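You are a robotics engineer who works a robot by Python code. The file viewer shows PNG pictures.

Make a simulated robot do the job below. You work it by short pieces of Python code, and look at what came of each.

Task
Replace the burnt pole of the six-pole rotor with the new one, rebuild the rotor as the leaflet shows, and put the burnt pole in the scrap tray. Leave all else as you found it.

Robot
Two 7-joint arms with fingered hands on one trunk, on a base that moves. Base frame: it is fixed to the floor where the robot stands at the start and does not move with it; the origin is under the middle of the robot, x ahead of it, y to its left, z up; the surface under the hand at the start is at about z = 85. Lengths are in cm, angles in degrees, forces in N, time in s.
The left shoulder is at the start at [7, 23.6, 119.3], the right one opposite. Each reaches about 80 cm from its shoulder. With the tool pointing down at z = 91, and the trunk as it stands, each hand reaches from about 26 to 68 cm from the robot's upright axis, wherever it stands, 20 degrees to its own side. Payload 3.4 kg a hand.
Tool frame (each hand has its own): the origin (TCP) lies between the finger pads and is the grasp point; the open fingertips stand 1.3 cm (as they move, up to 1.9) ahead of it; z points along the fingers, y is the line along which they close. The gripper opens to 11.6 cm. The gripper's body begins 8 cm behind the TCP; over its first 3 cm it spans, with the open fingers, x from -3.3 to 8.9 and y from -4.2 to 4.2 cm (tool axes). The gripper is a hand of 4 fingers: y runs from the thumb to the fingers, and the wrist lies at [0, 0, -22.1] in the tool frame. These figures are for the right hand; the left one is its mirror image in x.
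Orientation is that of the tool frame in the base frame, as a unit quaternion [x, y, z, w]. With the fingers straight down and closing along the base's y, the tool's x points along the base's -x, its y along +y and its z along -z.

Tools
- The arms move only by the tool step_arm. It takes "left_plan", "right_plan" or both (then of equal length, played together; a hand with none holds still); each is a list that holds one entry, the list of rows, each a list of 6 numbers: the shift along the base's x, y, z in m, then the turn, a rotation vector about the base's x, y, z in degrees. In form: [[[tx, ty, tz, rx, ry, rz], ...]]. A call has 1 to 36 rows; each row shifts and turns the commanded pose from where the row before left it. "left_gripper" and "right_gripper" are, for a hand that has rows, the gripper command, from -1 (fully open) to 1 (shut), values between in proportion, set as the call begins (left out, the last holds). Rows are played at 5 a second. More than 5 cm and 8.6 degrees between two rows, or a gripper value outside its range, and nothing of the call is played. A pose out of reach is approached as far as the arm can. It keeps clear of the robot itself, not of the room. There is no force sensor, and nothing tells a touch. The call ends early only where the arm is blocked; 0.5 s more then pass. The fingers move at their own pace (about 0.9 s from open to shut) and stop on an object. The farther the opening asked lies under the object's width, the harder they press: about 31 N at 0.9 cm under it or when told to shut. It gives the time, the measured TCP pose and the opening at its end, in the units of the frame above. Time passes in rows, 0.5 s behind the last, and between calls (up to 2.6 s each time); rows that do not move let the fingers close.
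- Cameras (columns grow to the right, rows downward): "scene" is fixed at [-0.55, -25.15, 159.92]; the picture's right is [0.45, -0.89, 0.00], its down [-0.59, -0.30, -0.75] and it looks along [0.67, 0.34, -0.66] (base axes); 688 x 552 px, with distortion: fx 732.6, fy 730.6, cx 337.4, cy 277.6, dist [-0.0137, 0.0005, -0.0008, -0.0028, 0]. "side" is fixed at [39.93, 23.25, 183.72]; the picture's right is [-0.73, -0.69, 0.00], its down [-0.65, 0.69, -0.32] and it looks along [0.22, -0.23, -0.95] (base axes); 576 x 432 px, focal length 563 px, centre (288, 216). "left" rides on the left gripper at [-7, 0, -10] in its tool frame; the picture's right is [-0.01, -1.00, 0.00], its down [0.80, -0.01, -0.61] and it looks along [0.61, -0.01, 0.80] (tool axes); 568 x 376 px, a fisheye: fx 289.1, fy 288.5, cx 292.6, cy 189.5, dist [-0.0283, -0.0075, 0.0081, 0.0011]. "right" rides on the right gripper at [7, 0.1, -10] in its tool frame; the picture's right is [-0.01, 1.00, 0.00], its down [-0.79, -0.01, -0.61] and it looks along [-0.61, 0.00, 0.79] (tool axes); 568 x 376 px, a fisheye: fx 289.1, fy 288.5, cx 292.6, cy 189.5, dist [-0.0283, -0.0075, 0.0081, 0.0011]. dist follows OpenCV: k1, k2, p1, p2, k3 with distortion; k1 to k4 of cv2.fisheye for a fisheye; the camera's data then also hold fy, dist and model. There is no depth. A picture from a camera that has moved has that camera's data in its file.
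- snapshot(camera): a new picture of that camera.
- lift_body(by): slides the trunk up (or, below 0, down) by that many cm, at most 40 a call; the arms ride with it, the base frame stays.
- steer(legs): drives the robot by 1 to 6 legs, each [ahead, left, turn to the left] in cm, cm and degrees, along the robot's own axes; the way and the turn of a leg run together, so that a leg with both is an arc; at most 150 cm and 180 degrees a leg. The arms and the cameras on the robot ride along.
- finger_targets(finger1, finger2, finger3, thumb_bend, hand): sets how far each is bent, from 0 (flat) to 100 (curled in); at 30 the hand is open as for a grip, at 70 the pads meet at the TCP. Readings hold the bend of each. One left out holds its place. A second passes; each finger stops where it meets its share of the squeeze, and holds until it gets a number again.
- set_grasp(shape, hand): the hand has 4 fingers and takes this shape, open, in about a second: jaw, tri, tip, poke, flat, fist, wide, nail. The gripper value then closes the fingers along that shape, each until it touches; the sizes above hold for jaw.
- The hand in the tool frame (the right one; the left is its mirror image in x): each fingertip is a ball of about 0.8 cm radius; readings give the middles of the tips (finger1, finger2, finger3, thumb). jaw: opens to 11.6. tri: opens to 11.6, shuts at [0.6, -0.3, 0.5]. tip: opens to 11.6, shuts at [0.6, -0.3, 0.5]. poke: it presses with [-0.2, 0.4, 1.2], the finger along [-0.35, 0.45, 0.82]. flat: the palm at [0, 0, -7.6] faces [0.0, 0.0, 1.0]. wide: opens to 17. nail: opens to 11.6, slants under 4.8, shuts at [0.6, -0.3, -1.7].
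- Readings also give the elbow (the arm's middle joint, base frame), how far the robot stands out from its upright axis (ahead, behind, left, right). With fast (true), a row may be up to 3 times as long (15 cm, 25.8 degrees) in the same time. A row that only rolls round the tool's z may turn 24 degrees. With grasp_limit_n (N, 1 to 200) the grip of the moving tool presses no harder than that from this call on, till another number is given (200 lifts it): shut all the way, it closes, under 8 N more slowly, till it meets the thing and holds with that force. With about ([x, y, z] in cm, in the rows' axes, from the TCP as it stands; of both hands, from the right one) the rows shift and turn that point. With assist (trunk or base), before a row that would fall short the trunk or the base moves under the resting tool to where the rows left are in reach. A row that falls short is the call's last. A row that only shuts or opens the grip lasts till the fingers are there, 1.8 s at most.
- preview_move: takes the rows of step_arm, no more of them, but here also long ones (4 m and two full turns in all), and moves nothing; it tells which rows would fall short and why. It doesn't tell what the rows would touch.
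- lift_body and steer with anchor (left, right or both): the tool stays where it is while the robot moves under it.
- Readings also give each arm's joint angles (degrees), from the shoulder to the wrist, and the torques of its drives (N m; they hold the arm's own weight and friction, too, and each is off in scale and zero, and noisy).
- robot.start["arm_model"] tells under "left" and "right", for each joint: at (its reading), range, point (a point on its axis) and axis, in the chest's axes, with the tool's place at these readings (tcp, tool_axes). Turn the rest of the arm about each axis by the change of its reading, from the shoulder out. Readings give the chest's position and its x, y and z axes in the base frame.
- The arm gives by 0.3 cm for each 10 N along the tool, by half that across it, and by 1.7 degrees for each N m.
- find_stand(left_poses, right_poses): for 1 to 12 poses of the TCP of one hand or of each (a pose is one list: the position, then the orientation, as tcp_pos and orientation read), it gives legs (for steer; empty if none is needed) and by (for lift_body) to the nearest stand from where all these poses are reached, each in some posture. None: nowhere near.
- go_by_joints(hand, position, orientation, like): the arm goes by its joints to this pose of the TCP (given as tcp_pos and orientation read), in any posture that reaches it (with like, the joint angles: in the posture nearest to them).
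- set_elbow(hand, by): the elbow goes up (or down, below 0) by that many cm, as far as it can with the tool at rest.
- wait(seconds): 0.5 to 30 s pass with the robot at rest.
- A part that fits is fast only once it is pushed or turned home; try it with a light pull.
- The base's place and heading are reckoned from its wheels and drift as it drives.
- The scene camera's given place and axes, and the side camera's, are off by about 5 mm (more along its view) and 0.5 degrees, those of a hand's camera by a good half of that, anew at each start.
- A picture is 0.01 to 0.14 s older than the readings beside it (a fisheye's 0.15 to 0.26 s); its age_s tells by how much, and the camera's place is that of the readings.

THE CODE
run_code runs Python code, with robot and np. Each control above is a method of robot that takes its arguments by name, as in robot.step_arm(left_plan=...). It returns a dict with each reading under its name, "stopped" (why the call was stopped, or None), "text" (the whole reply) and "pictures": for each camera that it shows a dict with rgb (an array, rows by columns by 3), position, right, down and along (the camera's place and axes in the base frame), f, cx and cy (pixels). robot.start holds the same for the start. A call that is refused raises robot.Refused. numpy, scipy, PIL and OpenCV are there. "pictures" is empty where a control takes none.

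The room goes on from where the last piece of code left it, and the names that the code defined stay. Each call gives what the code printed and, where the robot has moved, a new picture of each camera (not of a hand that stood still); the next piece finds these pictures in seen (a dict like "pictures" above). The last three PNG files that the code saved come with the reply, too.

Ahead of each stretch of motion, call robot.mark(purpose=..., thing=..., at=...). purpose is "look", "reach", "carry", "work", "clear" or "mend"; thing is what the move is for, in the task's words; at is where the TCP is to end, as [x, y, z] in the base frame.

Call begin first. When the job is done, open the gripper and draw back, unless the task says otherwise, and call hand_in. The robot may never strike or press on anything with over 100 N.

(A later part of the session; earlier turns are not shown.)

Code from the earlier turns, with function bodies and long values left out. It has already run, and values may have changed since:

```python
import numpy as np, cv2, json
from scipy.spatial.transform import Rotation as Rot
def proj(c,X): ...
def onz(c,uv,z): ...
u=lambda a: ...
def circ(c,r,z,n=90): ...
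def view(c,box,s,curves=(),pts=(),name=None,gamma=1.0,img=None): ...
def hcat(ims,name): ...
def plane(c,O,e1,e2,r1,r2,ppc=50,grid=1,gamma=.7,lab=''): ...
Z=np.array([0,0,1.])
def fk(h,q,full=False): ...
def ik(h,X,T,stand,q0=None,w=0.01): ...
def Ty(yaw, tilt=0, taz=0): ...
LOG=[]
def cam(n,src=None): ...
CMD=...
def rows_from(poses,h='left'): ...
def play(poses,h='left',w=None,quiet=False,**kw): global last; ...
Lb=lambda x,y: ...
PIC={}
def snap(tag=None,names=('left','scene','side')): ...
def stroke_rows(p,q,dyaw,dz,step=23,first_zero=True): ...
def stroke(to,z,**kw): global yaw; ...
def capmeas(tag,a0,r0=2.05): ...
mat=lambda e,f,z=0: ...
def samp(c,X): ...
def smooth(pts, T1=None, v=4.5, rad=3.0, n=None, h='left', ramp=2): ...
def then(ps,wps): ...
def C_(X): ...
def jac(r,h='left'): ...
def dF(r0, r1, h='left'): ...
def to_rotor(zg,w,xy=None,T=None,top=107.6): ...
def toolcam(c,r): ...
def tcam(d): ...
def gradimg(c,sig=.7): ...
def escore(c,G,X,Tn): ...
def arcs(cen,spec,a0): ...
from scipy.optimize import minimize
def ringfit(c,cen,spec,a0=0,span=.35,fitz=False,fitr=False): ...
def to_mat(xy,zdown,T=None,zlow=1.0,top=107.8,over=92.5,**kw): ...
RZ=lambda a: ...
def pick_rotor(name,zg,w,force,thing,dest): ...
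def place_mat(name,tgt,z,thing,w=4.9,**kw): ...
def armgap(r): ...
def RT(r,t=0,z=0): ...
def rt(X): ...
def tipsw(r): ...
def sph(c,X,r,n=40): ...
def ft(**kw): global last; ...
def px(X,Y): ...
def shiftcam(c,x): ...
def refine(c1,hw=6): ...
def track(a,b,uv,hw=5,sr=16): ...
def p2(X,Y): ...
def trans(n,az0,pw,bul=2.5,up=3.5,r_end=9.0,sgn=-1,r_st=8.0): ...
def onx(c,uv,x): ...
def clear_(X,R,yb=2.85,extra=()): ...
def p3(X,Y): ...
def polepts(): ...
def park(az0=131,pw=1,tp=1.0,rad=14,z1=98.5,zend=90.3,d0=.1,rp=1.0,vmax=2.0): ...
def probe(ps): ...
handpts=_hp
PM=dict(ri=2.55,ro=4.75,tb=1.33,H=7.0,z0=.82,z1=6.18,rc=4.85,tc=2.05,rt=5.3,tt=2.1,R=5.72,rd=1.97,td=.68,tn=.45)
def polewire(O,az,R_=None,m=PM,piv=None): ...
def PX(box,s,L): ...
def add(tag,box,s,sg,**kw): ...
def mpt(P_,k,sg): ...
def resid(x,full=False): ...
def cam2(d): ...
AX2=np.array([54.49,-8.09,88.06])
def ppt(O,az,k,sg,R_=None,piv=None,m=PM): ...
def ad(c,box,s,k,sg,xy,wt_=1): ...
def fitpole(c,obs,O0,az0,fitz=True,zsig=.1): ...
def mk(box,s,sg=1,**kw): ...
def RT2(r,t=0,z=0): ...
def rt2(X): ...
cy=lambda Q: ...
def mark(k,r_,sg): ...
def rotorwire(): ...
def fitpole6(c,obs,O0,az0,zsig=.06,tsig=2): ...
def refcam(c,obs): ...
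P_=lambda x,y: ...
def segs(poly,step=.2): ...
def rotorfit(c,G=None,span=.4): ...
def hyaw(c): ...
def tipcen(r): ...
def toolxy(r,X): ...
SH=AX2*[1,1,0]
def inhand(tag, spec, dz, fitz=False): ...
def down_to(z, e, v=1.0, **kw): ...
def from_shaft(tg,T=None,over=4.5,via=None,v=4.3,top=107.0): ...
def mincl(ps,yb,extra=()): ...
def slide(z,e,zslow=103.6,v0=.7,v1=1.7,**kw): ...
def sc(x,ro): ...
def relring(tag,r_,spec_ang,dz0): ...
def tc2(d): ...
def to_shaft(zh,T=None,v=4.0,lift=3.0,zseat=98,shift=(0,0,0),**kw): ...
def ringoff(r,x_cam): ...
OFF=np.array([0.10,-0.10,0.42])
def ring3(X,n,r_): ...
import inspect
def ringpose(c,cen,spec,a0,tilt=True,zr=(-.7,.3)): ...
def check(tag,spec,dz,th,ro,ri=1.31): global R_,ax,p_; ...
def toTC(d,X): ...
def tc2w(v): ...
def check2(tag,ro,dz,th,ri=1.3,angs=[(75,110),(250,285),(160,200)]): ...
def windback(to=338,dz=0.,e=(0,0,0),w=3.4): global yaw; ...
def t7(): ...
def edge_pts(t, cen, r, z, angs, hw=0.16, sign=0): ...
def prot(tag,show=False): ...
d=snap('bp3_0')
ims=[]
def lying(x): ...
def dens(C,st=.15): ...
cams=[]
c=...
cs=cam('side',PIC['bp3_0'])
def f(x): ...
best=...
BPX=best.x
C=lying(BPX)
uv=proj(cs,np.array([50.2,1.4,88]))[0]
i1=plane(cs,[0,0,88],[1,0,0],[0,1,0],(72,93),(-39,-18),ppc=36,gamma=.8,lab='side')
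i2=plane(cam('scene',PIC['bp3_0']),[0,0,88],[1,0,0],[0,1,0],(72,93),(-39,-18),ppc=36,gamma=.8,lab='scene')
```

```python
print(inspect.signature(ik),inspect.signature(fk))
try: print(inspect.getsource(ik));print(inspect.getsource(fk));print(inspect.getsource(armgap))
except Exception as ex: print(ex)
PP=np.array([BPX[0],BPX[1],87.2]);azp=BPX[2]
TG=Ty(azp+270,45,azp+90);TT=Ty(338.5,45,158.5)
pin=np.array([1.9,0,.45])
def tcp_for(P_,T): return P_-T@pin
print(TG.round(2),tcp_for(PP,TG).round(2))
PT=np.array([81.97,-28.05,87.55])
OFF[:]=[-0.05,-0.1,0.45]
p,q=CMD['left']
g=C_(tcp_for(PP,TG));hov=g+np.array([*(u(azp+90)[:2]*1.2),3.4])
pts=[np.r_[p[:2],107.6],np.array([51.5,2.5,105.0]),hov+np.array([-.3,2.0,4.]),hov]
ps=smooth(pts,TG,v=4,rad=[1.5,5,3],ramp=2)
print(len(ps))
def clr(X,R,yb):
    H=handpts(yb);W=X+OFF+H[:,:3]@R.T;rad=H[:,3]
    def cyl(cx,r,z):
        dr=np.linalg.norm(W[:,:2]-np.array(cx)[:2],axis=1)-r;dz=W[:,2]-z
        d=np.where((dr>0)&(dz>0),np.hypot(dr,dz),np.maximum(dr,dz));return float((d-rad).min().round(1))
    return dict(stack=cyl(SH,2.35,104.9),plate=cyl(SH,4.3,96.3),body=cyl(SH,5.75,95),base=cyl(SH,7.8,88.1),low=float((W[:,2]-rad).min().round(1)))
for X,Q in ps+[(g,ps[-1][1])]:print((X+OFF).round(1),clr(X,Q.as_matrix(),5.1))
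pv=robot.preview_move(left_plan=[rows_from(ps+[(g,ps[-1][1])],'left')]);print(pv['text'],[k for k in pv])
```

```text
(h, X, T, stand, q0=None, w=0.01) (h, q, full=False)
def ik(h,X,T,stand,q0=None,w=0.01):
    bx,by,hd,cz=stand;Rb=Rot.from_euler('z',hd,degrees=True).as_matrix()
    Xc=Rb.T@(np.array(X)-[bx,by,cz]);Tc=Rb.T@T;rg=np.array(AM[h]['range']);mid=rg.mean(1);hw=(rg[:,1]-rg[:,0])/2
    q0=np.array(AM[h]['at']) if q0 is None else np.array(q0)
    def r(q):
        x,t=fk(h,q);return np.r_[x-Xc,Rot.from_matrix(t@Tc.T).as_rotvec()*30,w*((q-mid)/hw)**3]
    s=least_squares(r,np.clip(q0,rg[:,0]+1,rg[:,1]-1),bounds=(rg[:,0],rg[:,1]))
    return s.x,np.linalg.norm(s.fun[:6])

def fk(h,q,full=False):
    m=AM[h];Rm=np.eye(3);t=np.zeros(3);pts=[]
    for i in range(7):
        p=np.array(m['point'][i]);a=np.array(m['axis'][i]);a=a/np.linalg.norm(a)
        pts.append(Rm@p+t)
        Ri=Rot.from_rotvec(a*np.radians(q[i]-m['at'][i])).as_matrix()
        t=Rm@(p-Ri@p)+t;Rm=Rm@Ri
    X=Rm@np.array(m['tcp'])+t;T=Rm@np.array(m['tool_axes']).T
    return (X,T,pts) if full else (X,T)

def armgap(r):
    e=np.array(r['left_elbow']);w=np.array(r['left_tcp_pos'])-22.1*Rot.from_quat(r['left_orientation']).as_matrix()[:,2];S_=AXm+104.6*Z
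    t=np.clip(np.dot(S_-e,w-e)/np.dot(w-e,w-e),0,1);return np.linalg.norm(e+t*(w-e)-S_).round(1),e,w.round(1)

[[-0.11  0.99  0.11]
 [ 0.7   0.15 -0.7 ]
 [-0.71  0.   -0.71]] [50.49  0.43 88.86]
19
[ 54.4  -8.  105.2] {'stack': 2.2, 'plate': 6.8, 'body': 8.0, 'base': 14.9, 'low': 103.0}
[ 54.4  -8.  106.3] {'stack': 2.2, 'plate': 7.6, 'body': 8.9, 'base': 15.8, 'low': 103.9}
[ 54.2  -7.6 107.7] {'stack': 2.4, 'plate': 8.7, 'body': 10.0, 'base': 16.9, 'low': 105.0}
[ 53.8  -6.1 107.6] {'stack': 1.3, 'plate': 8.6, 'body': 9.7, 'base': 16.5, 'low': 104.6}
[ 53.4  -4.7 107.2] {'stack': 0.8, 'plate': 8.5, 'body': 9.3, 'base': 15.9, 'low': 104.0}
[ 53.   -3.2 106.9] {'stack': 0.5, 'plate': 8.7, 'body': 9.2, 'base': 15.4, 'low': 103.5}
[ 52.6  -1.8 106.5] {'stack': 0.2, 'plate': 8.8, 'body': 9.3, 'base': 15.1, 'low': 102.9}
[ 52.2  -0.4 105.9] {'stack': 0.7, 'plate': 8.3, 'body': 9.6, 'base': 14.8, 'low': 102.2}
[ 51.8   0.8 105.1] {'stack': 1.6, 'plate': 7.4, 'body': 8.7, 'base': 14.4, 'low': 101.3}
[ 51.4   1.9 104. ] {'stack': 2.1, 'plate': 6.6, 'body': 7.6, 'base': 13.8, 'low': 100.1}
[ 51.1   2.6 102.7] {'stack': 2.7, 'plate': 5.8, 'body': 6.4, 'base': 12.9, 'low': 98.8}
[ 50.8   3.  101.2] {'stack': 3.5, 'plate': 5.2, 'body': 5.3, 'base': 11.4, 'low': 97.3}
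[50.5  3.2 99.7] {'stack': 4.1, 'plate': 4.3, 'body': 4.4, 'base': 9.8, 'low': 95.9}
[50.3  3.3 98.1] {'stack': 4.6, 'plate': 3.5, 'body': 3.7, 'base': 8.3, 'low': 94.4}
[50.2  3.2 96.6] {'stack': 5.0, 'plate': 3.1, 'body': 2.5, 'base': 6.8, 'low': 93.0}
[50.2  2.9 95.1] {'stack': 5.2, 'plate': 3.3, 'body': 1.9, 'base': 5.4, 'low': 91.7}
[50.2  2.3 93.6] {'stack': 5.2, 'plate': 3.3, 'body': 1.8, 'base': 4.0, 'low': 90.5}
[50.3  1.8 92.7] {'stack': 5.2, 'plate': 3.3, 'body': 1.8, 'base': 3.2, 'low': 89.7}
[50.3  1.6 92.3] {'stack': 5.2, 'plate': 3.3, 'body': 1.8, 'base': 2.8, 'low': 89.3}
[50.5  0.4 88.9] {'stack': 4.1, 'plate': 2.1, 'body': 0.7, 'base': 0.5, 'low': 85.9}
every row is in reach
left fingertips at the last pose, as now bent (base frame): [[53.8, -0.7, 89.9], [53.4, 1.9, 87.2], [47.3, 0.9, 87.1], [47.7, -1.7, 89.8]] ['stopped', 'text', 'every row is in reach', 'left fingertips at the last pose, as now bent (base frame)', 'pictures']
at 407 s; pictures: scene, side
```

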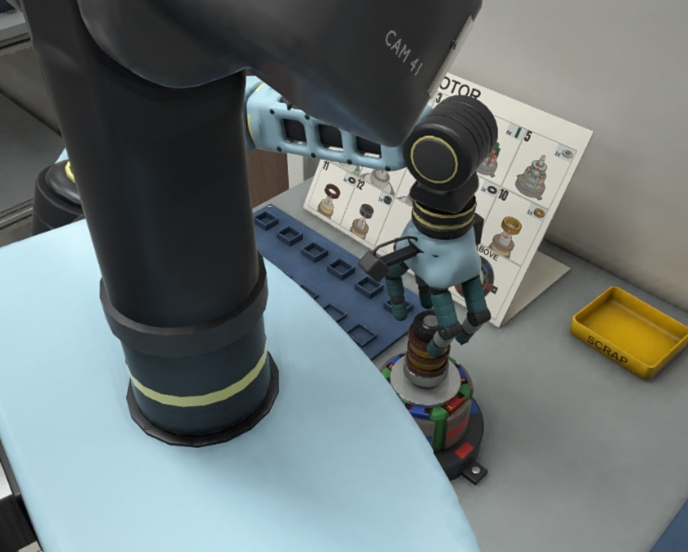

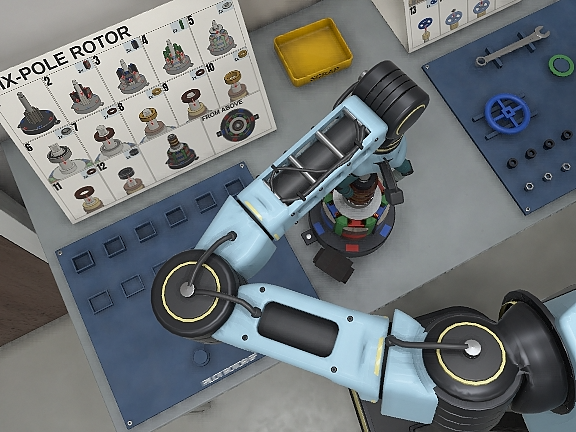

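```python
def simq(ps,r=None,wel=0.):
    r=r or last;q=np.array(r['left_joint angles'],float);C0=np.array(r['chest position']);Rc=np.array(r['chest axes']).T;out=[]
    def F(q):
        x,t,pt=fk('left',q,True);return C0+Rc@x,Rc@t,[C0+Rc@p for p in pt]
    for X,Q in ps:
        Xm=X+OFF;Tm=Q.as_matrix()
        for it in range(12):
            x,t,_=F(q);e=np.r_[Xm-x,Rot.from_matrix(Tm@t.T).as_rotvec()*25]
            J=np.zeros((6,7))
            for i in range(7):
                q2=q.copy();q2[i]+=.05;x2,t2,_=F(q2);J[:,i]=np.r_[x2-x,Rot.from_matrix(t2@t.T).as_rotvec()*25]/.05
            q=q+J.T@np.linalg.solve(J@J.T+1e-4*np.eye(6),e)
        x,t,pt=F(q);el,wr=pt[3],pt[5];S_=SH+104.9*Z;tt=np.clip(np.dot(S_-el,wr-el)/np.dot(wr-el,wr-el),0,1)
        out.append((q.copy(),el,wr,np.linalg.norm(el+tt*(wr-el)-S_),np.linalg.norm(x-Xm)))
    return out
def plan(tilt):
    TG=Ty(azp+270,tilt,azp+90);p,q=CMD['left']
    g=C_(tcp_for(PP,TG));hov=g+np.array([*(u(azp+90)[:2]*1.0),3.2])
    pts=[np.r_[p[:2],108.6],np.array([51.5,2.5,107.0]),hov+np.array([-.3,2.0,4.]),hov]
    ps=smooth(pts,TG,v=4,rad=[1.3,5,3],ramp=2)
    ps2=then(ps,lambda:smooth([g],None,v=1.2,ramp=1))
    a=C_(tcp_for(PT,TT))
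    ps3=then(ps2,lambda:smooth([g+[0,.6,4.0],np.array([66,2.5,96.5]),a+[-2.5,3,7.],a+4.0*Z],TT,v=4,rad=[2.5,9,3],ramp=3))
    ps4=then(ps3,lambda:smooth([a],None,v=1.2,ramp=1))
    return TG,g,ps,ps2,ps3,ps4
for tilt in (45,38):
    TG,g,ps,ps2,ps3,ps4=plan(tilt);print('tilt',tilt,len(ps),len(ps2),len(ps3),len(ps4))
    S=simq(ps4)
    for i,((X,Q),s) in enumerate(zip(ps4,S)):
        if tilt==38 or i%3==0:print(i,(X+OFF).round(1),s[0].round(0),'el',s[1].round(0),'gap %.1f'%s[3],list(clr(X,Q.as_matrix(),5.1).values()))
    print(robot.preview_move(left_plan=[rows_from(ps4[1::2]+[ps4[-1]],'left')])['text'])
```

```text
tilt 45 19 23 40 45
0 [ 54.4  -8.  105.3] [ 70.  61. -69. 127.  86. -98. -26.] el [ 54.  22. 123.] gap 22.3 [2.2, 6.8, 8.1, 15.0, 103.1]
3 [ 54.   -6.7 108.8] [ 71.  68. -63. 127.  97. -95. -12.] el [ 52.  25. 124.] gap 26.1 [2.7, 9.7, 10.9, 17.8, 105.9]
6 [ 52.6  -1.8 108.1] [ 65.  89. -61. 134. 107. -81.  -5.] el [ 46.  32. 127.] gap 27.1 [1.8, 10.4, 10.7, 16.7, 104.5]
9 [ 51.3   2.1 105.3] [ 60. 109. -70. 138. 115. -62.  -4.] el [ 38.  36. 131.] gap 28.0 [2.7, 7.9, 8.9, 15.0, 101.4]
12 [ 50.6   3.  100.3] [ 55. 115. -84. 138. 118. -43.   0.] el [ 36.  36. 133.] gap 27.3 [3.9, 4.8, 4.8, 10.5, 96.5]
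15 [50.2  2.8 95.2] [ 52. 112. -98. 136. 122. -22.   5.] el [ 37.  36. 132.] gap 26.9 [5.1, 3.2, 1.8, 5.4, 91.8]
18 [50.3  1.4 92.1] [  51.  106. -106.  134.  127.   -7.    9.] el [ 39.  36. 130.] gap 26.0 [5.0, 3.1, 1.6, 2.6, 89.1]
21 [50.5  0.6 89.4] [  55.  100. -112.  130.  130.   -4.    6.] el [ 41.  35. 128.] gap 25.0 [4.2, 2.3, 0.8, 1.0, 86.4]
24 [50.7  0.9 91.7] [ 42. 104. -98. 135. 126.  -2.  14.] el [ 40.  35. 130.] gap 25.4 [4.8, 2.9, 1.4, 2.1, 88.7]
27 [60.2  1.7 95.4] [ 18. 107. -64. 129. 130.  -2.  30.] el [ 42.  34. 133.] gap 24.9 [3.3, 1.3, 0.2, 4.4, 92.4]
30 [69.3 -4.2 96.8] [-41. 123.  -3. 119. 151.  13.  44.] el [ 51.  25. 137.] gap 18.9 [3.0, 1.8, 1.8, 6.5, 93.8]
33 [ 74.7 -14.3  96.5] [-58. 152.  12. 106. 179.  23.  54.] el [ 55.  10. 138.] gap 11.7 [4.5, 7.3, 6.9, 11.2, 93.6]
36 [ 80.  -24.5  96. ] [-68. 185.   5.  78. 215.  13.  59.] el [ 51.  -5. 135.] gap 15.7 [8.7, 13.1, 13.4, 16.2, 93.1]
39 [ 82.9 -28.4  93.2] [-89. 209. -41.  52. 246.  -9.  77.] el [ 45. -12. 125.] gap 15.5 [12.7, 14.7, 14.5, 17.7, 90.3]
42 [ 82.9 -28.4  90.7] [-96. 209. -46.  47. 245.  -9.  82.] el [ 45. -12. 123.] gap 13.5 [12.4, 13.3, 12.8, 16.4, 87.8]
every row is in reach
left fingertips at the last pose, as now bent (base frame): [[85.6, -26.2, 90.3], [83.2, -25.2, 87.5], [80.9, -30.9, 87.5], [83.4, -31.9, 90.2]]
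tilt 38 19 23 40 45
0 [ 54.4  -8.  105.3] [ 70.  61. -69. 127.  85. -98. -26.] el [ 54.  22. 123.] gap 22.3 [2.2, 6.8, 8.1, 15.0, 103.1]
1 [ 54.4  -8.  106.4] [ 71.  61. -67. 126.  88. -98. -22.] el [ 54.  23. 123.] gap 23.4 [2.3, 7.8, 9.1, 16.0, 104.1]
2 [ 54.4  -8.  108.2] [ 72.  62. -65. 125.  93. -98. -16.] el [ 53.  23. 124.] gap 25.1 [2.4, 9.3, 10.6, 17.5, 105.6]
3 [ 54.   -6.7 108.8] [ 71.  67. -63. 127.  96. -96. -11.] el [ 52.  25. 124.] gap 26.1 [2.7, 9.9, 11.0, 17.9, 106.0]
4 [ 53.5  -5.1 108.6] [ 69.  74. -62. 130.  99. -92.  -7.] el [ 51.  28. 125.] gap 26.2 [2.1, 9.8, 10.7, 17.5, 105.6]
5 [ 53.1  -3.4 108.3] [ 67.  81. -61. 132. 102. -88.  -4.] el [ 49.  30. 126.] gap 26.5 [1.9, 10.1, 10.7, 17.1, 105.2]
6 [ 52.6  -1.8 108.1] [ 66.  88. -61. 134. 105. -83.  -2.] el [ 46.  32. 127.] gap 27.0 [1.7, 10.3, 11.0, 16.9, 104.7]
7 [ 52.2  -0.2 107.5] [ 64.  95. -62. 137. 107. -77.  -0.] el [ 44.  34. 129.] gap 27.5 [1.6, 9.7, 11.0, 16.7, 104.1]
8 [ 51.7   1.1 106.6] [ 63. 102. -65. 138. 109. -71.   1.] el [ 41.  35. 130.] gap 27.7 [2.3, 8.8, 10.0, 16.1, 103.0]
9 [ 51.3   2.1 105.2] [ 61. 107. -69. 139. 110. -65.   3.] el [ 39.  36. 131.] gap 27.6 [2.5, 7.7, 8.7, 15.2, 101.6]
10 [ 51.    2.6 103.6] [ 59. 110. -73. 140. 110. -59.   6.] el [ 38.  36. 132.] gap 27.2 [2.7, 6.6, 7.2, 13.8, 99.9]
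11 [ 50.8   2.8 101.9] [ 57. 112. -77. 141. 109. -52.   9.] el [ 37.  36. 132.] gap 26.7 [3.1, 5.6, 5.8, 12.0, 98.3]
12 [ 50.6   2.9 100.2] [ 55. 113. -81. 141. 108. -45.  13.] el [ 37.  36. 132.] gap 26.3 [3.8, 4.3, 4.7, 10.3, 96.6]
13 [50.4  3.  98.5] [ 53. 113. -85. 140. 106. -39.  17.] el [ 37.  36. 132.] gap 26.0 [4.3, 3.3, 3.5, 8.6, 95.0]
14 [50.2  3.  96.8] [ 51. 113. -88. 140. 104. -32.  23.] el [ 37.  36. 132.] gap 25.7 [4.7, 2.8, 2.2, 6.9, 93.3]
15 [50.2  2.6 95.1] [ 49. 111. -91. 139. 100. -25.  31.] el [ 38.  36. 132.] gap 25.3 [4.9, 3.0, 1.5, 5.3, 91.8]
16 [50.3  2.  93.5] [ 46. 108. -93. 138.  92. -18.  44.] el [ 39.  36. 131.] gap 24.7 [4.9, 3.0, 1.5, 3.8, 90.4]
17 [50.3  1.5 92.4] [ 44. 106. -94. 138.  82. -14.  57.] el [ 40.  36. 131.] gap 24.3 [4.8, 2.9, 1.5, 3.0, 89.5]
18 [50.4  1.2 91.9] [ 45. 105. -96. 137.  75. -13.  66.] el [ 40.  35. 130.] gap 24.0 [4.5, 2.9, 1.5, 2.6, 89.0]
19 [50.4  1.1 91.4] [ 45. 103. -97. 136.  72. -13.  69.] el [ 40.  35. 130.] gap 23.8 [4.4, 2.7, 1.3, 2.3, 88.5]
20 [50.4  0.7 90.3] [ 46. 101. -99. 135.  66. -12.  74.] el [ 41.  35. 129.] gap 23.3 [4.1, 2.4, 1.0, 1.7, 87.4]
21 [50.5  0.4 89.3] [  47.   99. -101.  133.   61.  -12.   79.] el [ 42.  35. 128.] gap 22.9 [3.8, 2.1, 0.7, 0.6, 86.3]
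22 [50.5  0.2 88.7] [  48.   97. -102.  132.   58.  -11.   81.] el [ 42.  35. 127.] gap 22.7 [3.6, 2.0, 0.5, 0.1, 85.8]
23 [50.5  0.4 89.7] [  49.   99. -102.  134.   57.  -12.   83.] el [ 41.  35. 128.] gap 22.9 [3.7, 2.2, 0.7, 1.0, 86.8]
24 [50.7  0.7 91.5] [  49.  103. -101.  138.   58.  -13.   84.] el [ 40.  35. 129.] gap 23.5 [4.0, 2.7, 1.3, 2.2, 88.6]
25 [52.8  1.1 93.3] [ 49. 106. -96. 138.  66. -14.  81.] el [ 39.  36. 130.] gap 23.8 [3.9, 3.2, 1.7, 3.4, 90.4]
26 [56.5  1.4 94.3] [ 49. 105. -92. 135.  73. -15.  80.] el [ 40.  36. 130.] gap 23.8 [3.0, 1.1, -0.4, 3.4, 91.4]
27 [60.1  1.7 95.3] [ 51. 104. -89. 131.  77. -17.  81.] el [ 40.  35. 130.] gap 23.8 [3.1, 1.2, -0.1, 4.3, 92.4]
28 [63.8  0.9 96.1] [ 54. 100. -87. 127.  74. -21.  88.] el [ 42.  35. 129.] gap 23.1 [2.9, 2.0, 1.7, 5.1, 93.1]
29 [66.9 -1.2 96.6] [ 56.  94. -85. 123.  66. -25. 101.] el [ 44.  34. 127.] gap 21.2 [2.7, 2.1, 1.4, 5.7, 93.6]
30 [69.3 -4.2 96.8] [ 58.  86. -84. 119.  57. -29. 114.] el [ 46.  32. 125.] gap 18.6 [3.0, 1.9, 1.8, 6.4, 93.7]
31 [71.1 -7.6 96.7] [ 59.  78. -83. 116.  48. -35. 126.] el [ 49.  29. 123.] gap 15.8 [4.6, 3.1, 2.9, 7.4, 93.7]
32 [ 72.9 -10.9  96.6] [ 60.  70. -82. 111.  43. -41. 134.] el [ 51.  26. 122.] gap 13.4 [5.5, 6.1, 5.3, 9.0, 93.6]
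33 [ 74.7 -14.3  96.5] [ 60.  61. -80. 105.  39. -46. 140.] el [ 53.  23. 120.] gap 12.1 [4.9, 7.7, 7.1, 11.2, 93.5]
34 [ 76.4 -17.7  96.4] [ 61.  52. -80.  98.  36. -50. 144.] el [ 54.  19. 119.] gap 12.1 [5.0, 9.0, 8.9, 12.6, 93.4]
35 [ 78.2 -21.1  96.3] [ 63.  43. -79.  89.  34. -53. 148.] el [ 55.  15. 118.] gap 12.0 [6.5, 11.5, 11.0, 14.3, 93.3]
36 [ 80.  -24.5  96. ] [ 64.  34. -79.  77.  32. -54. 150.] el [ 55.  10. 117.] gap 11.7 [8.9, 13.4, 13.5, 16.3, 93.1]
37 [ 81.5 -26.6  94.9] [ 64.  26. -79.  66.  30. -53. 151.] el [ 54.   7. 117.] gap 10.9 [10.8, 14.1, 14.2, 17.1, 92.0]
38 [ 82.4 -27.8  93.8] [ 64.  20. -79.  57.  29. -51. 152.] el [ 54.   4. 116.] gap 10.1 [12.1, 14.5, 14.3, 17.5, 90.8]
39 [ 82.9 -28.4  93.2] [ 65.  17. -79.  52.  29. -49. 152.] el [ 53.   3. 116.] gap 9.7 [12.7, 14.7, 14.5, 17.7, 90.3]
40 [ 82.9 -28.4  92.7] [ 64.  17. -79.  51.  29. -49. 152.] el [ 53.   3. 116.] gap 9.4 [12.6, 14.4, 14.1, 17.4, 89.8]
41 [ 82.9 -28.4  91.7] [ 63.  16. -79.  49.  28. -47. 152.] el [ 53.   2. 116.] gap 8.8 [12.5, 13.8, 13.5, 16.9, 88.8]
42 [ 82.9 -28.4  90.7] [ 63.  15. -79.  47.  28. -45. 153.] el [ 53.   2. 115.] gap 8.2 [12.4, 13.3, 12.8, 16.4, 87.8]
43 [ 82.9 -28.4  89.7] [ 62.  13. -80.  44.  27. -44. 153.] el [ 52.   1. 115.] gap 7.6 [12.3, 12.8, 12.2, 15.7, 86.8]
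44 [ 82.9 -28.4  89.2] [ 62.  13. -80.  43.  27. -43. 153.] el [ 52.   1. 115.] gap 7.3 [12.3, 12.5, 11.9, 15.3, 86.3]
every row is in reach
left fingertips at the last pose, as now bent (base frame): [[85.6, -26.1, 90.3], [83.2, -25.2, 87.5], [80.9, -30.9, 87.5], [83.4, -31.9, 90.2]]
at 407 s; pictures: scene, side
```

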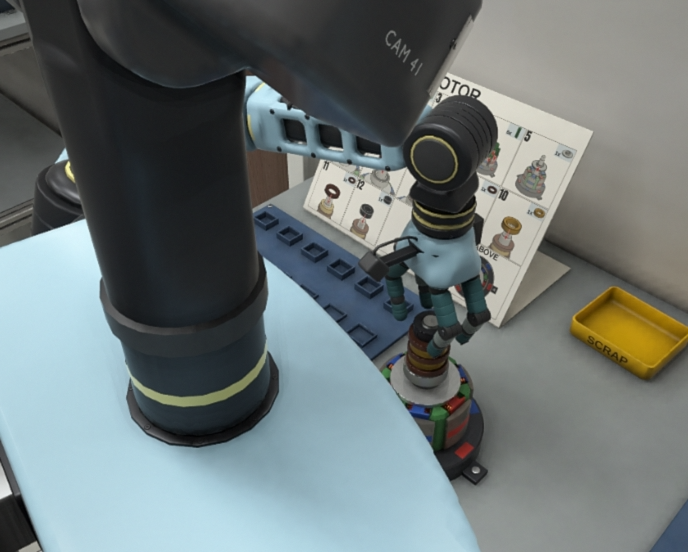

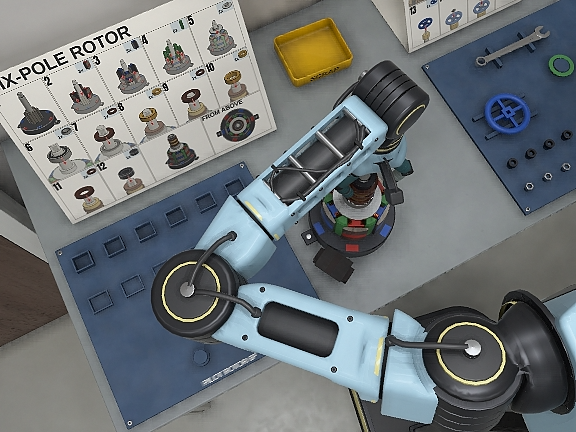

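```python
TG,g,ps,ps2,ps3,ps4=plan(38)
t=robot.preview_move(left_plan=[rows_from(ps2,'left')])['text'];print(t);assert t.startswith('every')
robot.mark(purpose='reach',thing='burnt pole',at=list(tcp_for(PP,TG).round(2)))
r=play(ps,w=8.6,grasp_limit_n=30)
d=snap('bp3_hover');c=cam2(d);G=gradimg(c)
def fitpole(c,G,x0,free=(0,1,2,3)):
    x0=np.array(x0,float);free=list(free)
    def f(y):
        x=x0.copy();x[free]=y;C=lying(x);X,T=dens(C[:6]);return -escore(c,G,X,T).mean()
    st=np.array([.1,.1,1,.1,2])[free];best=None
    for dx in(-.25,0,.25):
        for dy in(-.25,0,.25):
            y0=x0[free].copy();y0[:2]+=[dx,dy];s=minimize(f,y0,method='Nelder-Mead',options=dict(initial_simplex=np.vstack([y0,y0+np.diag(st)]),xatol=5e-3,fatol=1e-4))
            if best is None or s.fun<best.fun:best=s
    x=x0.copy();x[free]=best.x;return x,best.fun
x,sc=fitpole(c,G,BPX);print(x.round(2),sc)
print('tips',tipsw(last).round(2).tolist(),'off',np.array(last['left_tcp_pos'])-CMD['left'][0])
view(c,(170,60,430,300),4,gamma=.55,curves=lying(x)+[circ(SH,7.8,88.06),circ(SH,5.7,94.1)],name='a.png')
cs=cam('scene',d);view(cs,(390,300,475,400),10,name='b.png')
```

```text
every row is in reach
left fingertips at the last pose, as now bent (base frame): [[53.9, -1.0, 89.6], [53.5, 1.9, 87.2], [47.3, 0.9, 87.1], [47.8, -2.0, 89.5]]
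#184 cmd [50.42  1.33 91.47] err [-0.08 -0.11  0.45] [-0.1  -0.69 -0.05]
t 411.2 stop None pos [50.34, 1.22, 91.92] ori [0.617, 0.716, -0.209, 0.252] w 8.54
  tips [[-1.83, 5.03, 0.48], [1.97, 5.13, 0.59], [1.8, -5.09, 0.49], [-1.9, -5.11, 0.51]] bend [41.0, 41.0, 40.0, 40.0]
  q [46.6, 103.4, -99.6, 136.5, 67.0, -11.5, 71.6] tau [3.66, 3.84, 4.57, 3.25, 0.49, 0.63, 0.12] chest [11.77, -6.89, 128.41] base [11.69, -6.7, -29.6]
[52.04  2.36 24.24 90.14  0.89] -0.21114329489385242
tips [[55.57, 0.27, 92.73], [55.25, 3.17, 90.3], [45.16, 1.55, 90.36], [45.55, -1.34, 92.63]] off [-0.08134853 -0.10696514  0.44563836]
at 411 s; pictures: scene, left, side, a.png, b.png
```

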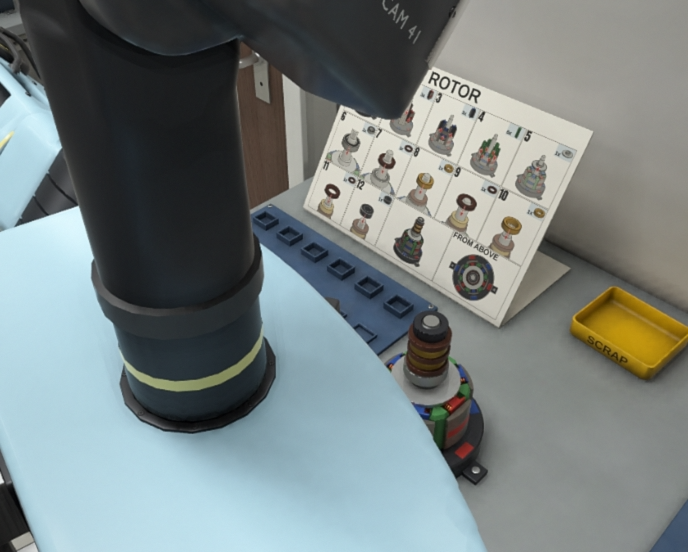

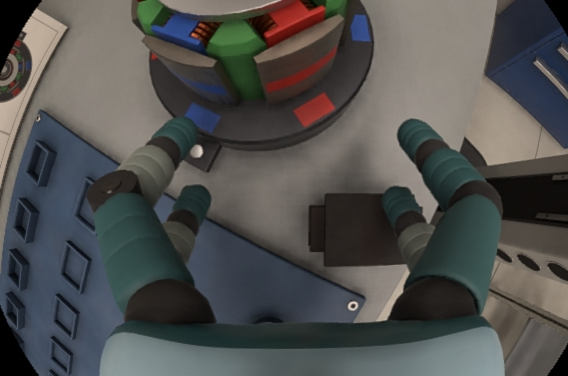

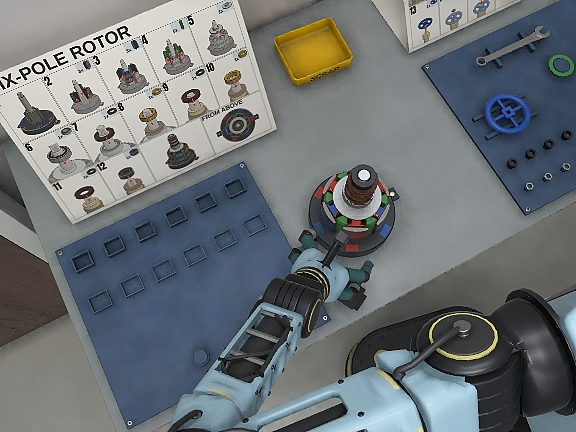

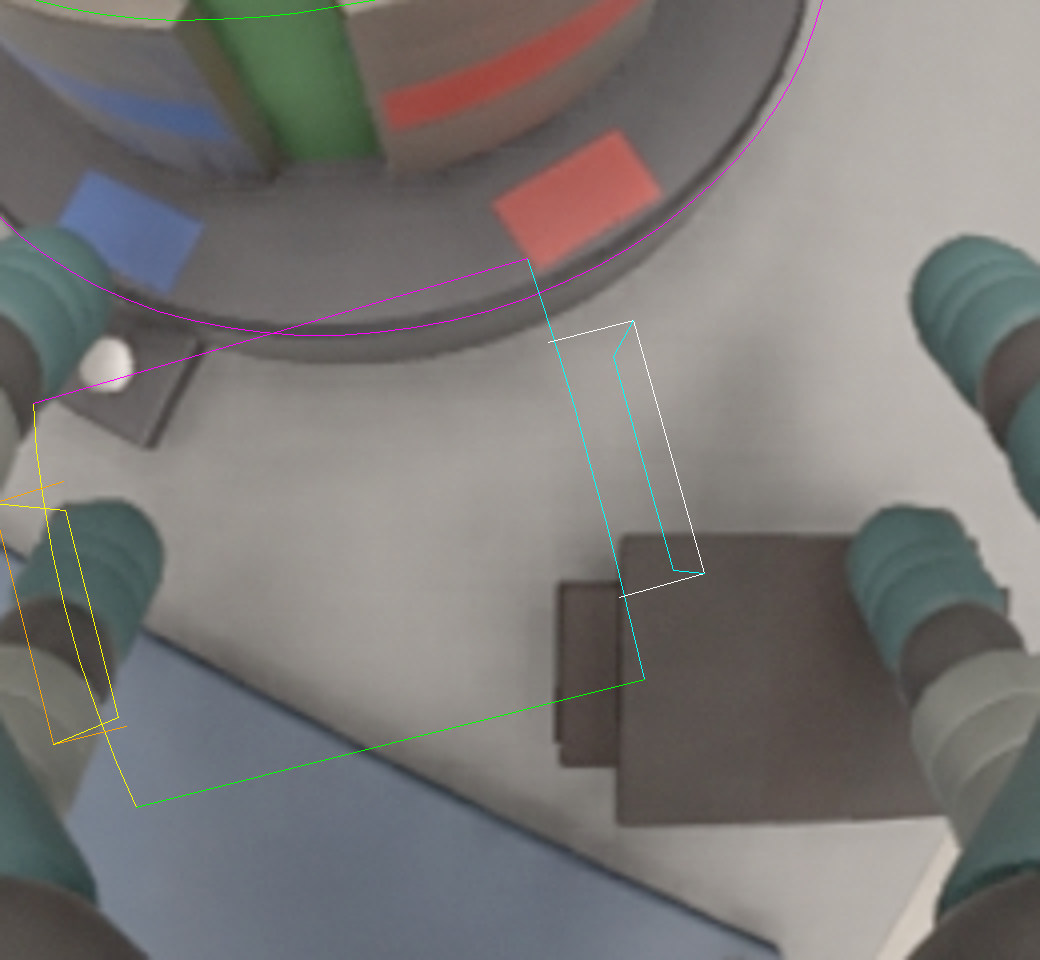

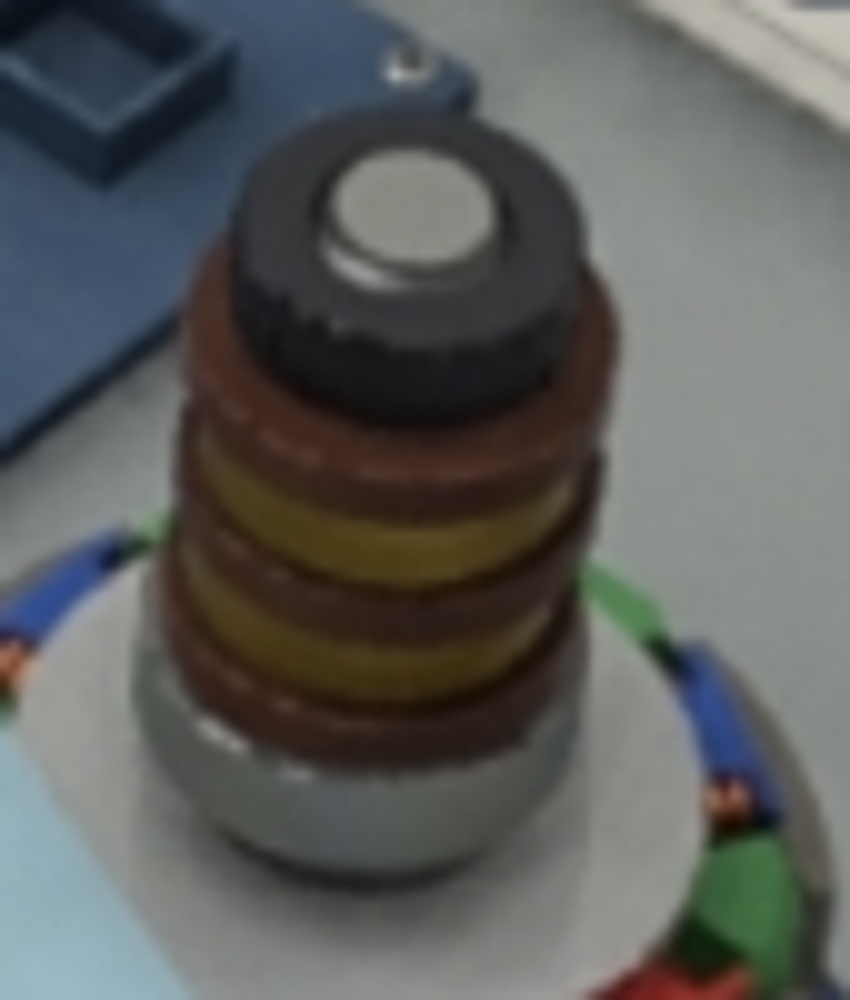

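```python
d=snap('bp3_h2');c=cam2(d);G=gradimg(c)
print('same place as in the last picture:',np.abs(PIC['bp3_hover']['left']['rgb'].astype(float)-d['left']['rgb'])[180:280,300:420].mean())
uv=np.array([[325.5,194],[324.5,266]]);print([onz(c,p,88.2).round(2) for p in uv])
x0=[45.6,2.6,8.8,85.09,0]
pts_=[onz(c,p,88.2) for p in uv];m_=(pts_[0]+pts_[1])/2-2.575*u(8.8);x0[:2]=m_[:2]
def fitpole2(c,G,x0,free,idx):
    x0=np.array(x0,float);free=list(free)
    def f(y):
        x=x0.copy();x[free]=y;C=lying(x);X,T=dens([C[i] for i in idx]);return -escore(c,G,X,T).mean()
    st=np.array([.1,.1,1,.1,2])[free];y0=x0[free];s=minimize(f,y0,method='Nelder-Mead',options=dict(initial_simplex=np.vstack([y0,y0+np.diag(st)]),xatol=5e-3,fatol=1e-4))
    x=x0.copy();x[free]=s.x;return x,s.fun
x,sc=fitpole2(c,G,x0,(0,1,2,3),(1,2,3,5));print(x.round(2),sc)
x2,sc=fitpole2(c,G,x0,(0,1,2),(1,2,3,5));print(x2.round(2),sc)
view(c,(280,130,500,320),5,gamma=.55,curves=lying(x2),name='a.png')
cs=cam('side',d)
i1=plane(cs,[0,0,85.05],[1,0,0],[0,1,0],(35,60),(-10,12),ppc=30,gamma=.7,lab='side z85')
i2=plane(c,[0,0,85.05],[1,0,0],[0,1,0],(35,60),(-10,12),ppc=30,gamma=.6,lab='hand z85')
hcat([i1,i2],'b.png')
uv=proj(cs,np.array([x2[0],x2[1],88]))[0];view(cs,(int(uv[0]-55),int(uv[1]-55),int(uv[0]+55),int(uv[1]+55)),8,gamma=.6,curves=lying(x2),name='c.png')
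```

```text
same place as in the last picture: 7.441222222222223
[array([48.74,  1.8 , 88.2 ]), array([48.11,  5.83, 88.2 ])]
[45.94  3.42  7.98 85.09  0.  ] -0.5937859283569684
[45.94  3.42  7.98 85.09  0.  ] -0.5937851100163782
at 411 s; pictures: a.png, b.png, c.png
```

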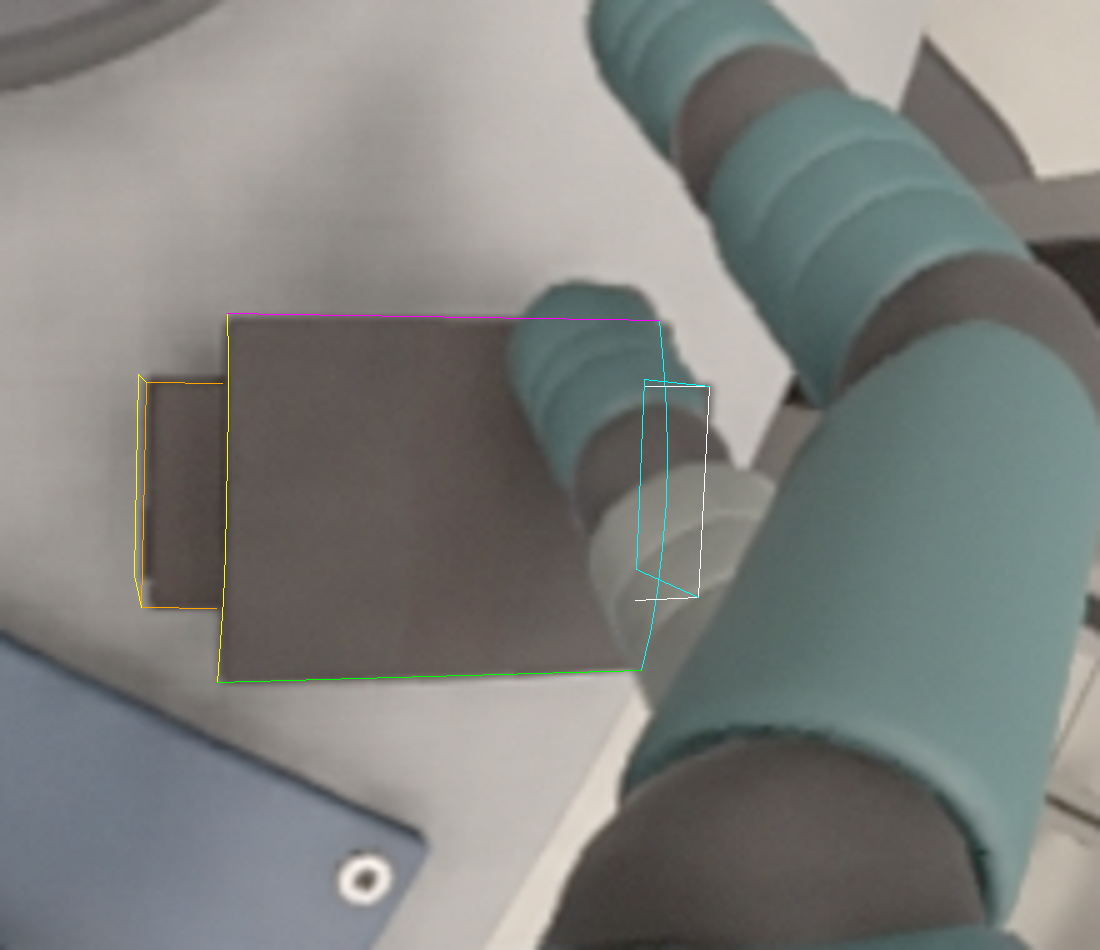

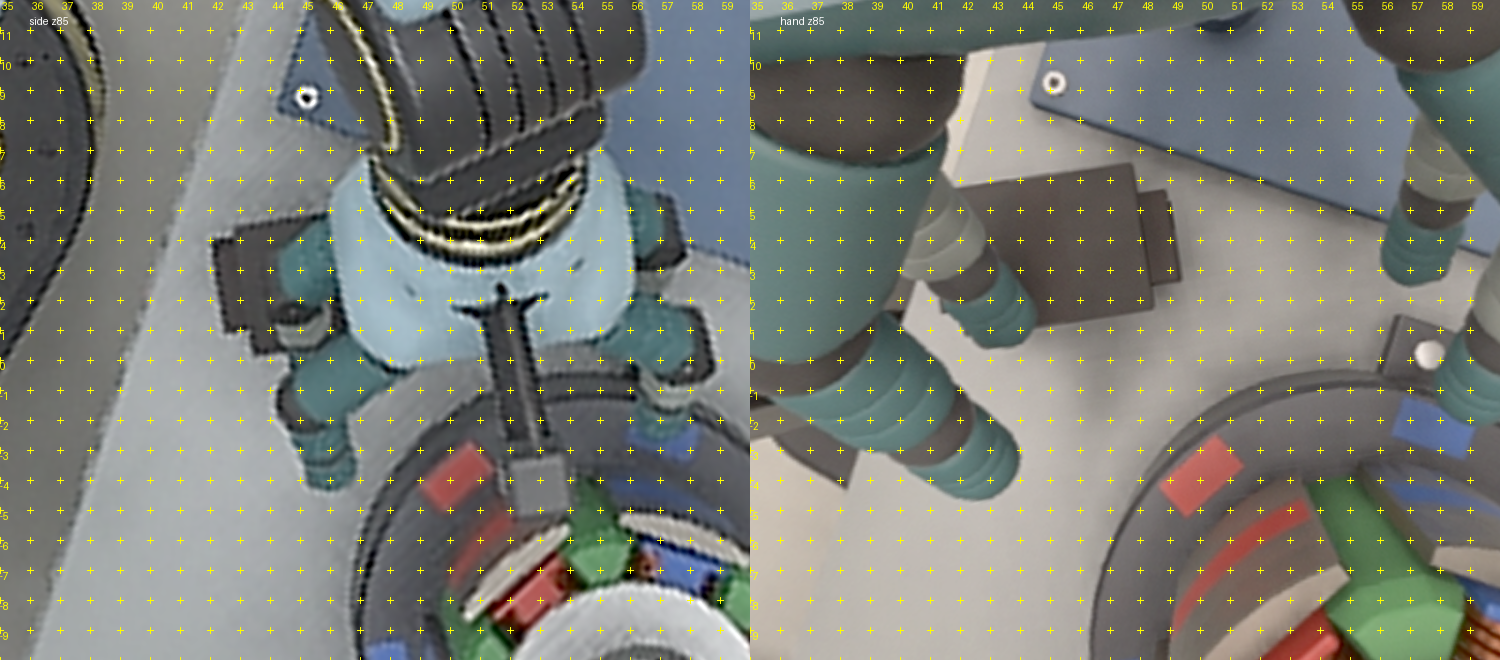

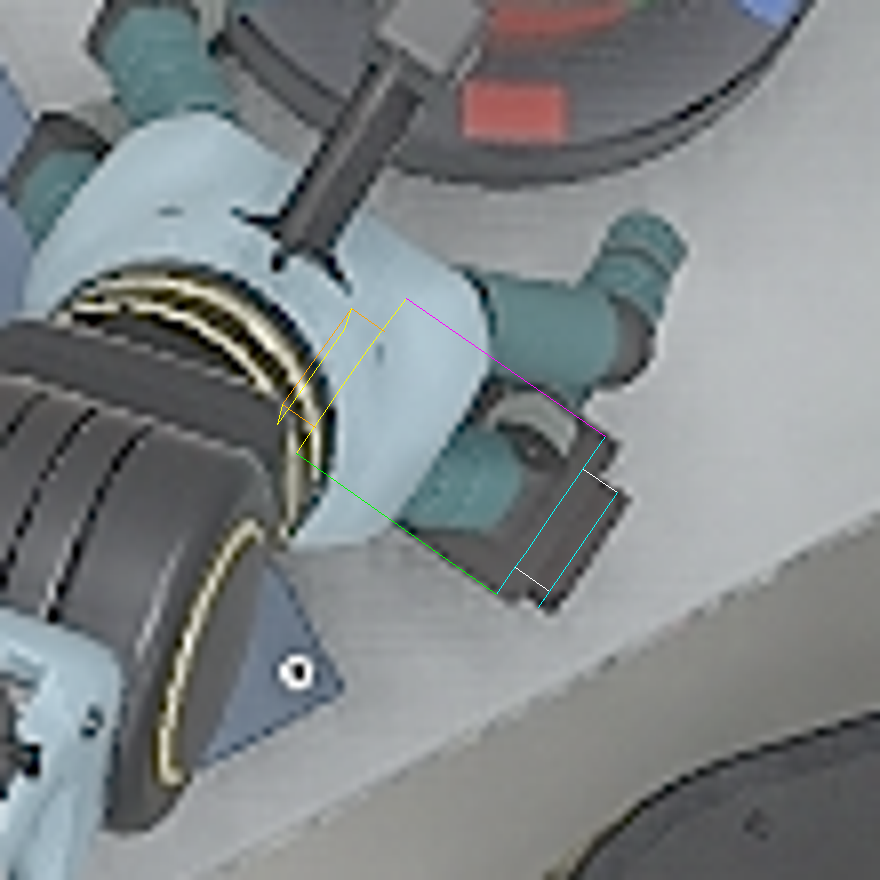

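```python
BPX2=x2.copy();azp=8.2
PP=np.array([45.9,3.42,87.2]);TG=Ty(azp+270,38,azp+90)
OFF[:]=np.array(last['left_tcp_pos'])-CMD['left'][0]
g=C_(tcp_for(PP,TG));p,q=CMD['left']
over=np.r_[g[:2]+u(azp+90)[:2]*.15,p[2]-.15]
psA=smooth([over,g+1.3*Z],TG,v=1.6,rad=.9,ramp=1)
psB=then(psA,lambda:[(g+.5*Z,psA[-1][1]),(g,psA[-1][1])])
S=simq(psB)
for (X,Q),s in zip(psB,S):
    R=Q.as_matrix();tips=X+OFF+np.array([[1.9,5.1,.5],[1.9,-5.1,.5]])@R.T;al=(tips-PP)@u(azp)
    print((X+OFF).round(1),s[0].round(0),'along',al.round(2),'z',tips[:,2].round(2),list(clr(X,R,5.1).values()))
print(robot.preview_move(left_plan=[rows_from(psB,'left')])['text'])
```

```text
[49.6  1.4 91.9] [  46.  103. -100.  137.   68.  -12.   71.] along [ 8.5 -1.7] z [90.33 90.33] [5.0, 3.0, 1.6, 2.7, 89.0]
[48.2  1.8 91.8] [  47.  105. -103.  138.   61.  -11.   75.] along [ 7.16 -3.04] z [90.28 90.28] [5.4, 3.5, 2.0, 3.2, 88.9]
[46.8  2.2 91.8] [  49.  106. -107.  140.   55.  -10.   79.] along [ 5.81 -4.39] z [90.23 90.23] [6.1, 4.1, 2.7, 3.3, 88.9]
[46.1  2.3 90.8] [  54.  105. -114.  139.   47.  -10.   85.] along [ 5.1 -5.1] z [89.19 89.19] [6.4, 4.5, 3.0, 2.4, 87.8]
[46.1  2.2 90. ] [  56.  104. -118.  138.   44.   -9.   87.] along [ 5.1 -5.1] z [88.46 88.46] [6.3, 4.4, 2.9, 1.8, 87.1]
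[46.1  2.2 89.2] [  60.  103. -122.  136.   41.   -9.   90.] along [ 5.1 -5.1] z [87.66 87.66] [6.3, 4.4, 2.9, 1.2, 86.3]
[46.1  2.2 88.7] [  62.  102. -125.  136.   38.   -9.   92.] along [ 5.1 -5.1] z [87.16 87.16] [6.3, 4.4, 2.9, 1.0, 85.8]
every row is in reach
left fingertips at the last pose, as now bent (base frame): [[51.5, 1.1, 89.5], [51.1, 4.1, 87.2], [41.0, 2.7, 87.1], [41.4, -0.3, 89.5]]
at 411 s; pictures: scene, side
```

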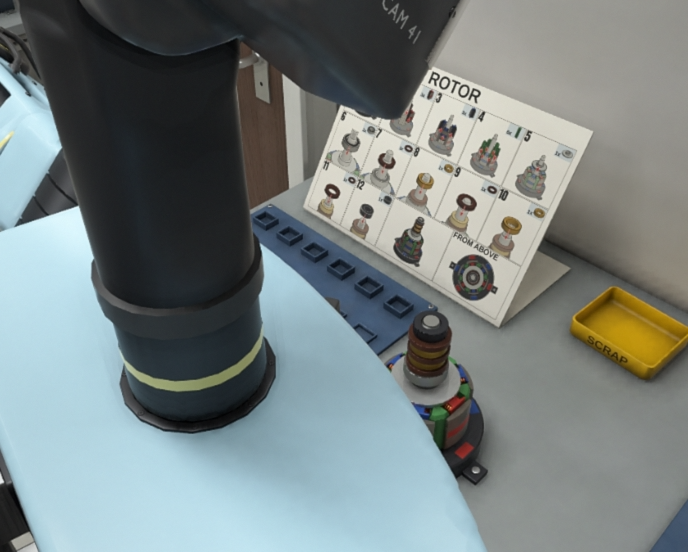

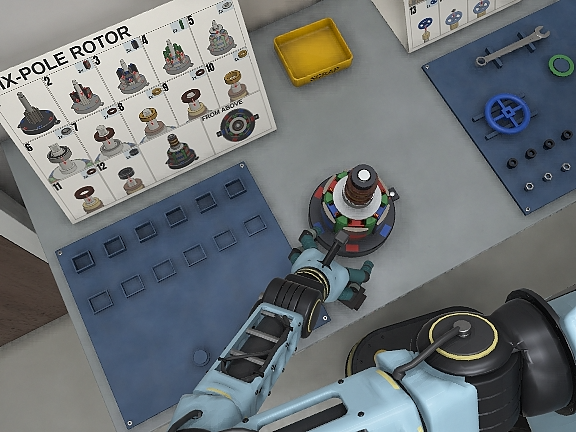

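```python
robot.mark(purpose='reach',thing='burnt pole',at=list(tcp_for(PP,TG).round(2)))
over=np.r_[g[:2]+u(azp+90)[:2]*.1,p[2]+.2]
psA=smooth([p+(over-p)*[.3,.3,1.5],over,g+2.1*Z],TG,v=1.5,rad=.7,ramp=1)
t=robot.preview_move(left_plan=[rows_from(psA+[(g,psA[-1][1])],'left')])['text'];assert t.startswith('every'),t
r=play(psA)
d=snap('bp3_over');c=cam2(d);G=gradimg(c)
x,sc=fitpole2(c,G,BPX2,(0,1,2,3),(0,1,2,3,4,5));print(x.round(2),sc)
T_=tipsw(last);m_=(T_[1]+T_[2])/2;print('tips',T_.round(2).tolist(),'mid',m_.round(2),'along %.2f across %.2f'%((m_-[x[0],x[1],0])@u(x[2]),(m_-[x[0],x[1],0])@u(x[2]+90)))
view(c,(150,90,450,310),3.6,gamma=.55,curves=lying(x),pts=list(T_),name='a.png')
```

```text
#185 cmd [46.16  2.32 90.38] err [-0.06 -0.04  0.62] [-0.24 -0.3  -0.04]
t 412.6 stop None pos [46.1, 2.28, 91.0] ori [0.619, 0.713, -0.213, 0.249] w 8.54
  tips [[-1.83, 5.03, 0.48], [1.97, 5.13, 0.59], [1.8, -5.09, 0.49], [-1.9, -5.11, 0.51]] bend [41.0, 41.0, 40.0, 40.0]
  q [54.8, 106.6, -115.9, 140.0, 46.9, -9.3, 83.6] tau [2.24, 3.06, 3.64, 4.16, 0.36, 0.68, 0.12] chest [11.77, -6.88, 128.41] base [11.69, -6.7, -29.6]
[45.63  3.35  7.93 85.1   0.  ] -0.5585589475252648
tips [[51.32, 1.28, 91.78], [51.02, 4.18, 89.34], [40.91, 2.66, 89.48], [41.3, -0.24, 91.75]] mid [45.96  3.42 89.41] along 0.34 across 0.02
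at 413 s; pictures: scene, left, side, a.png
```

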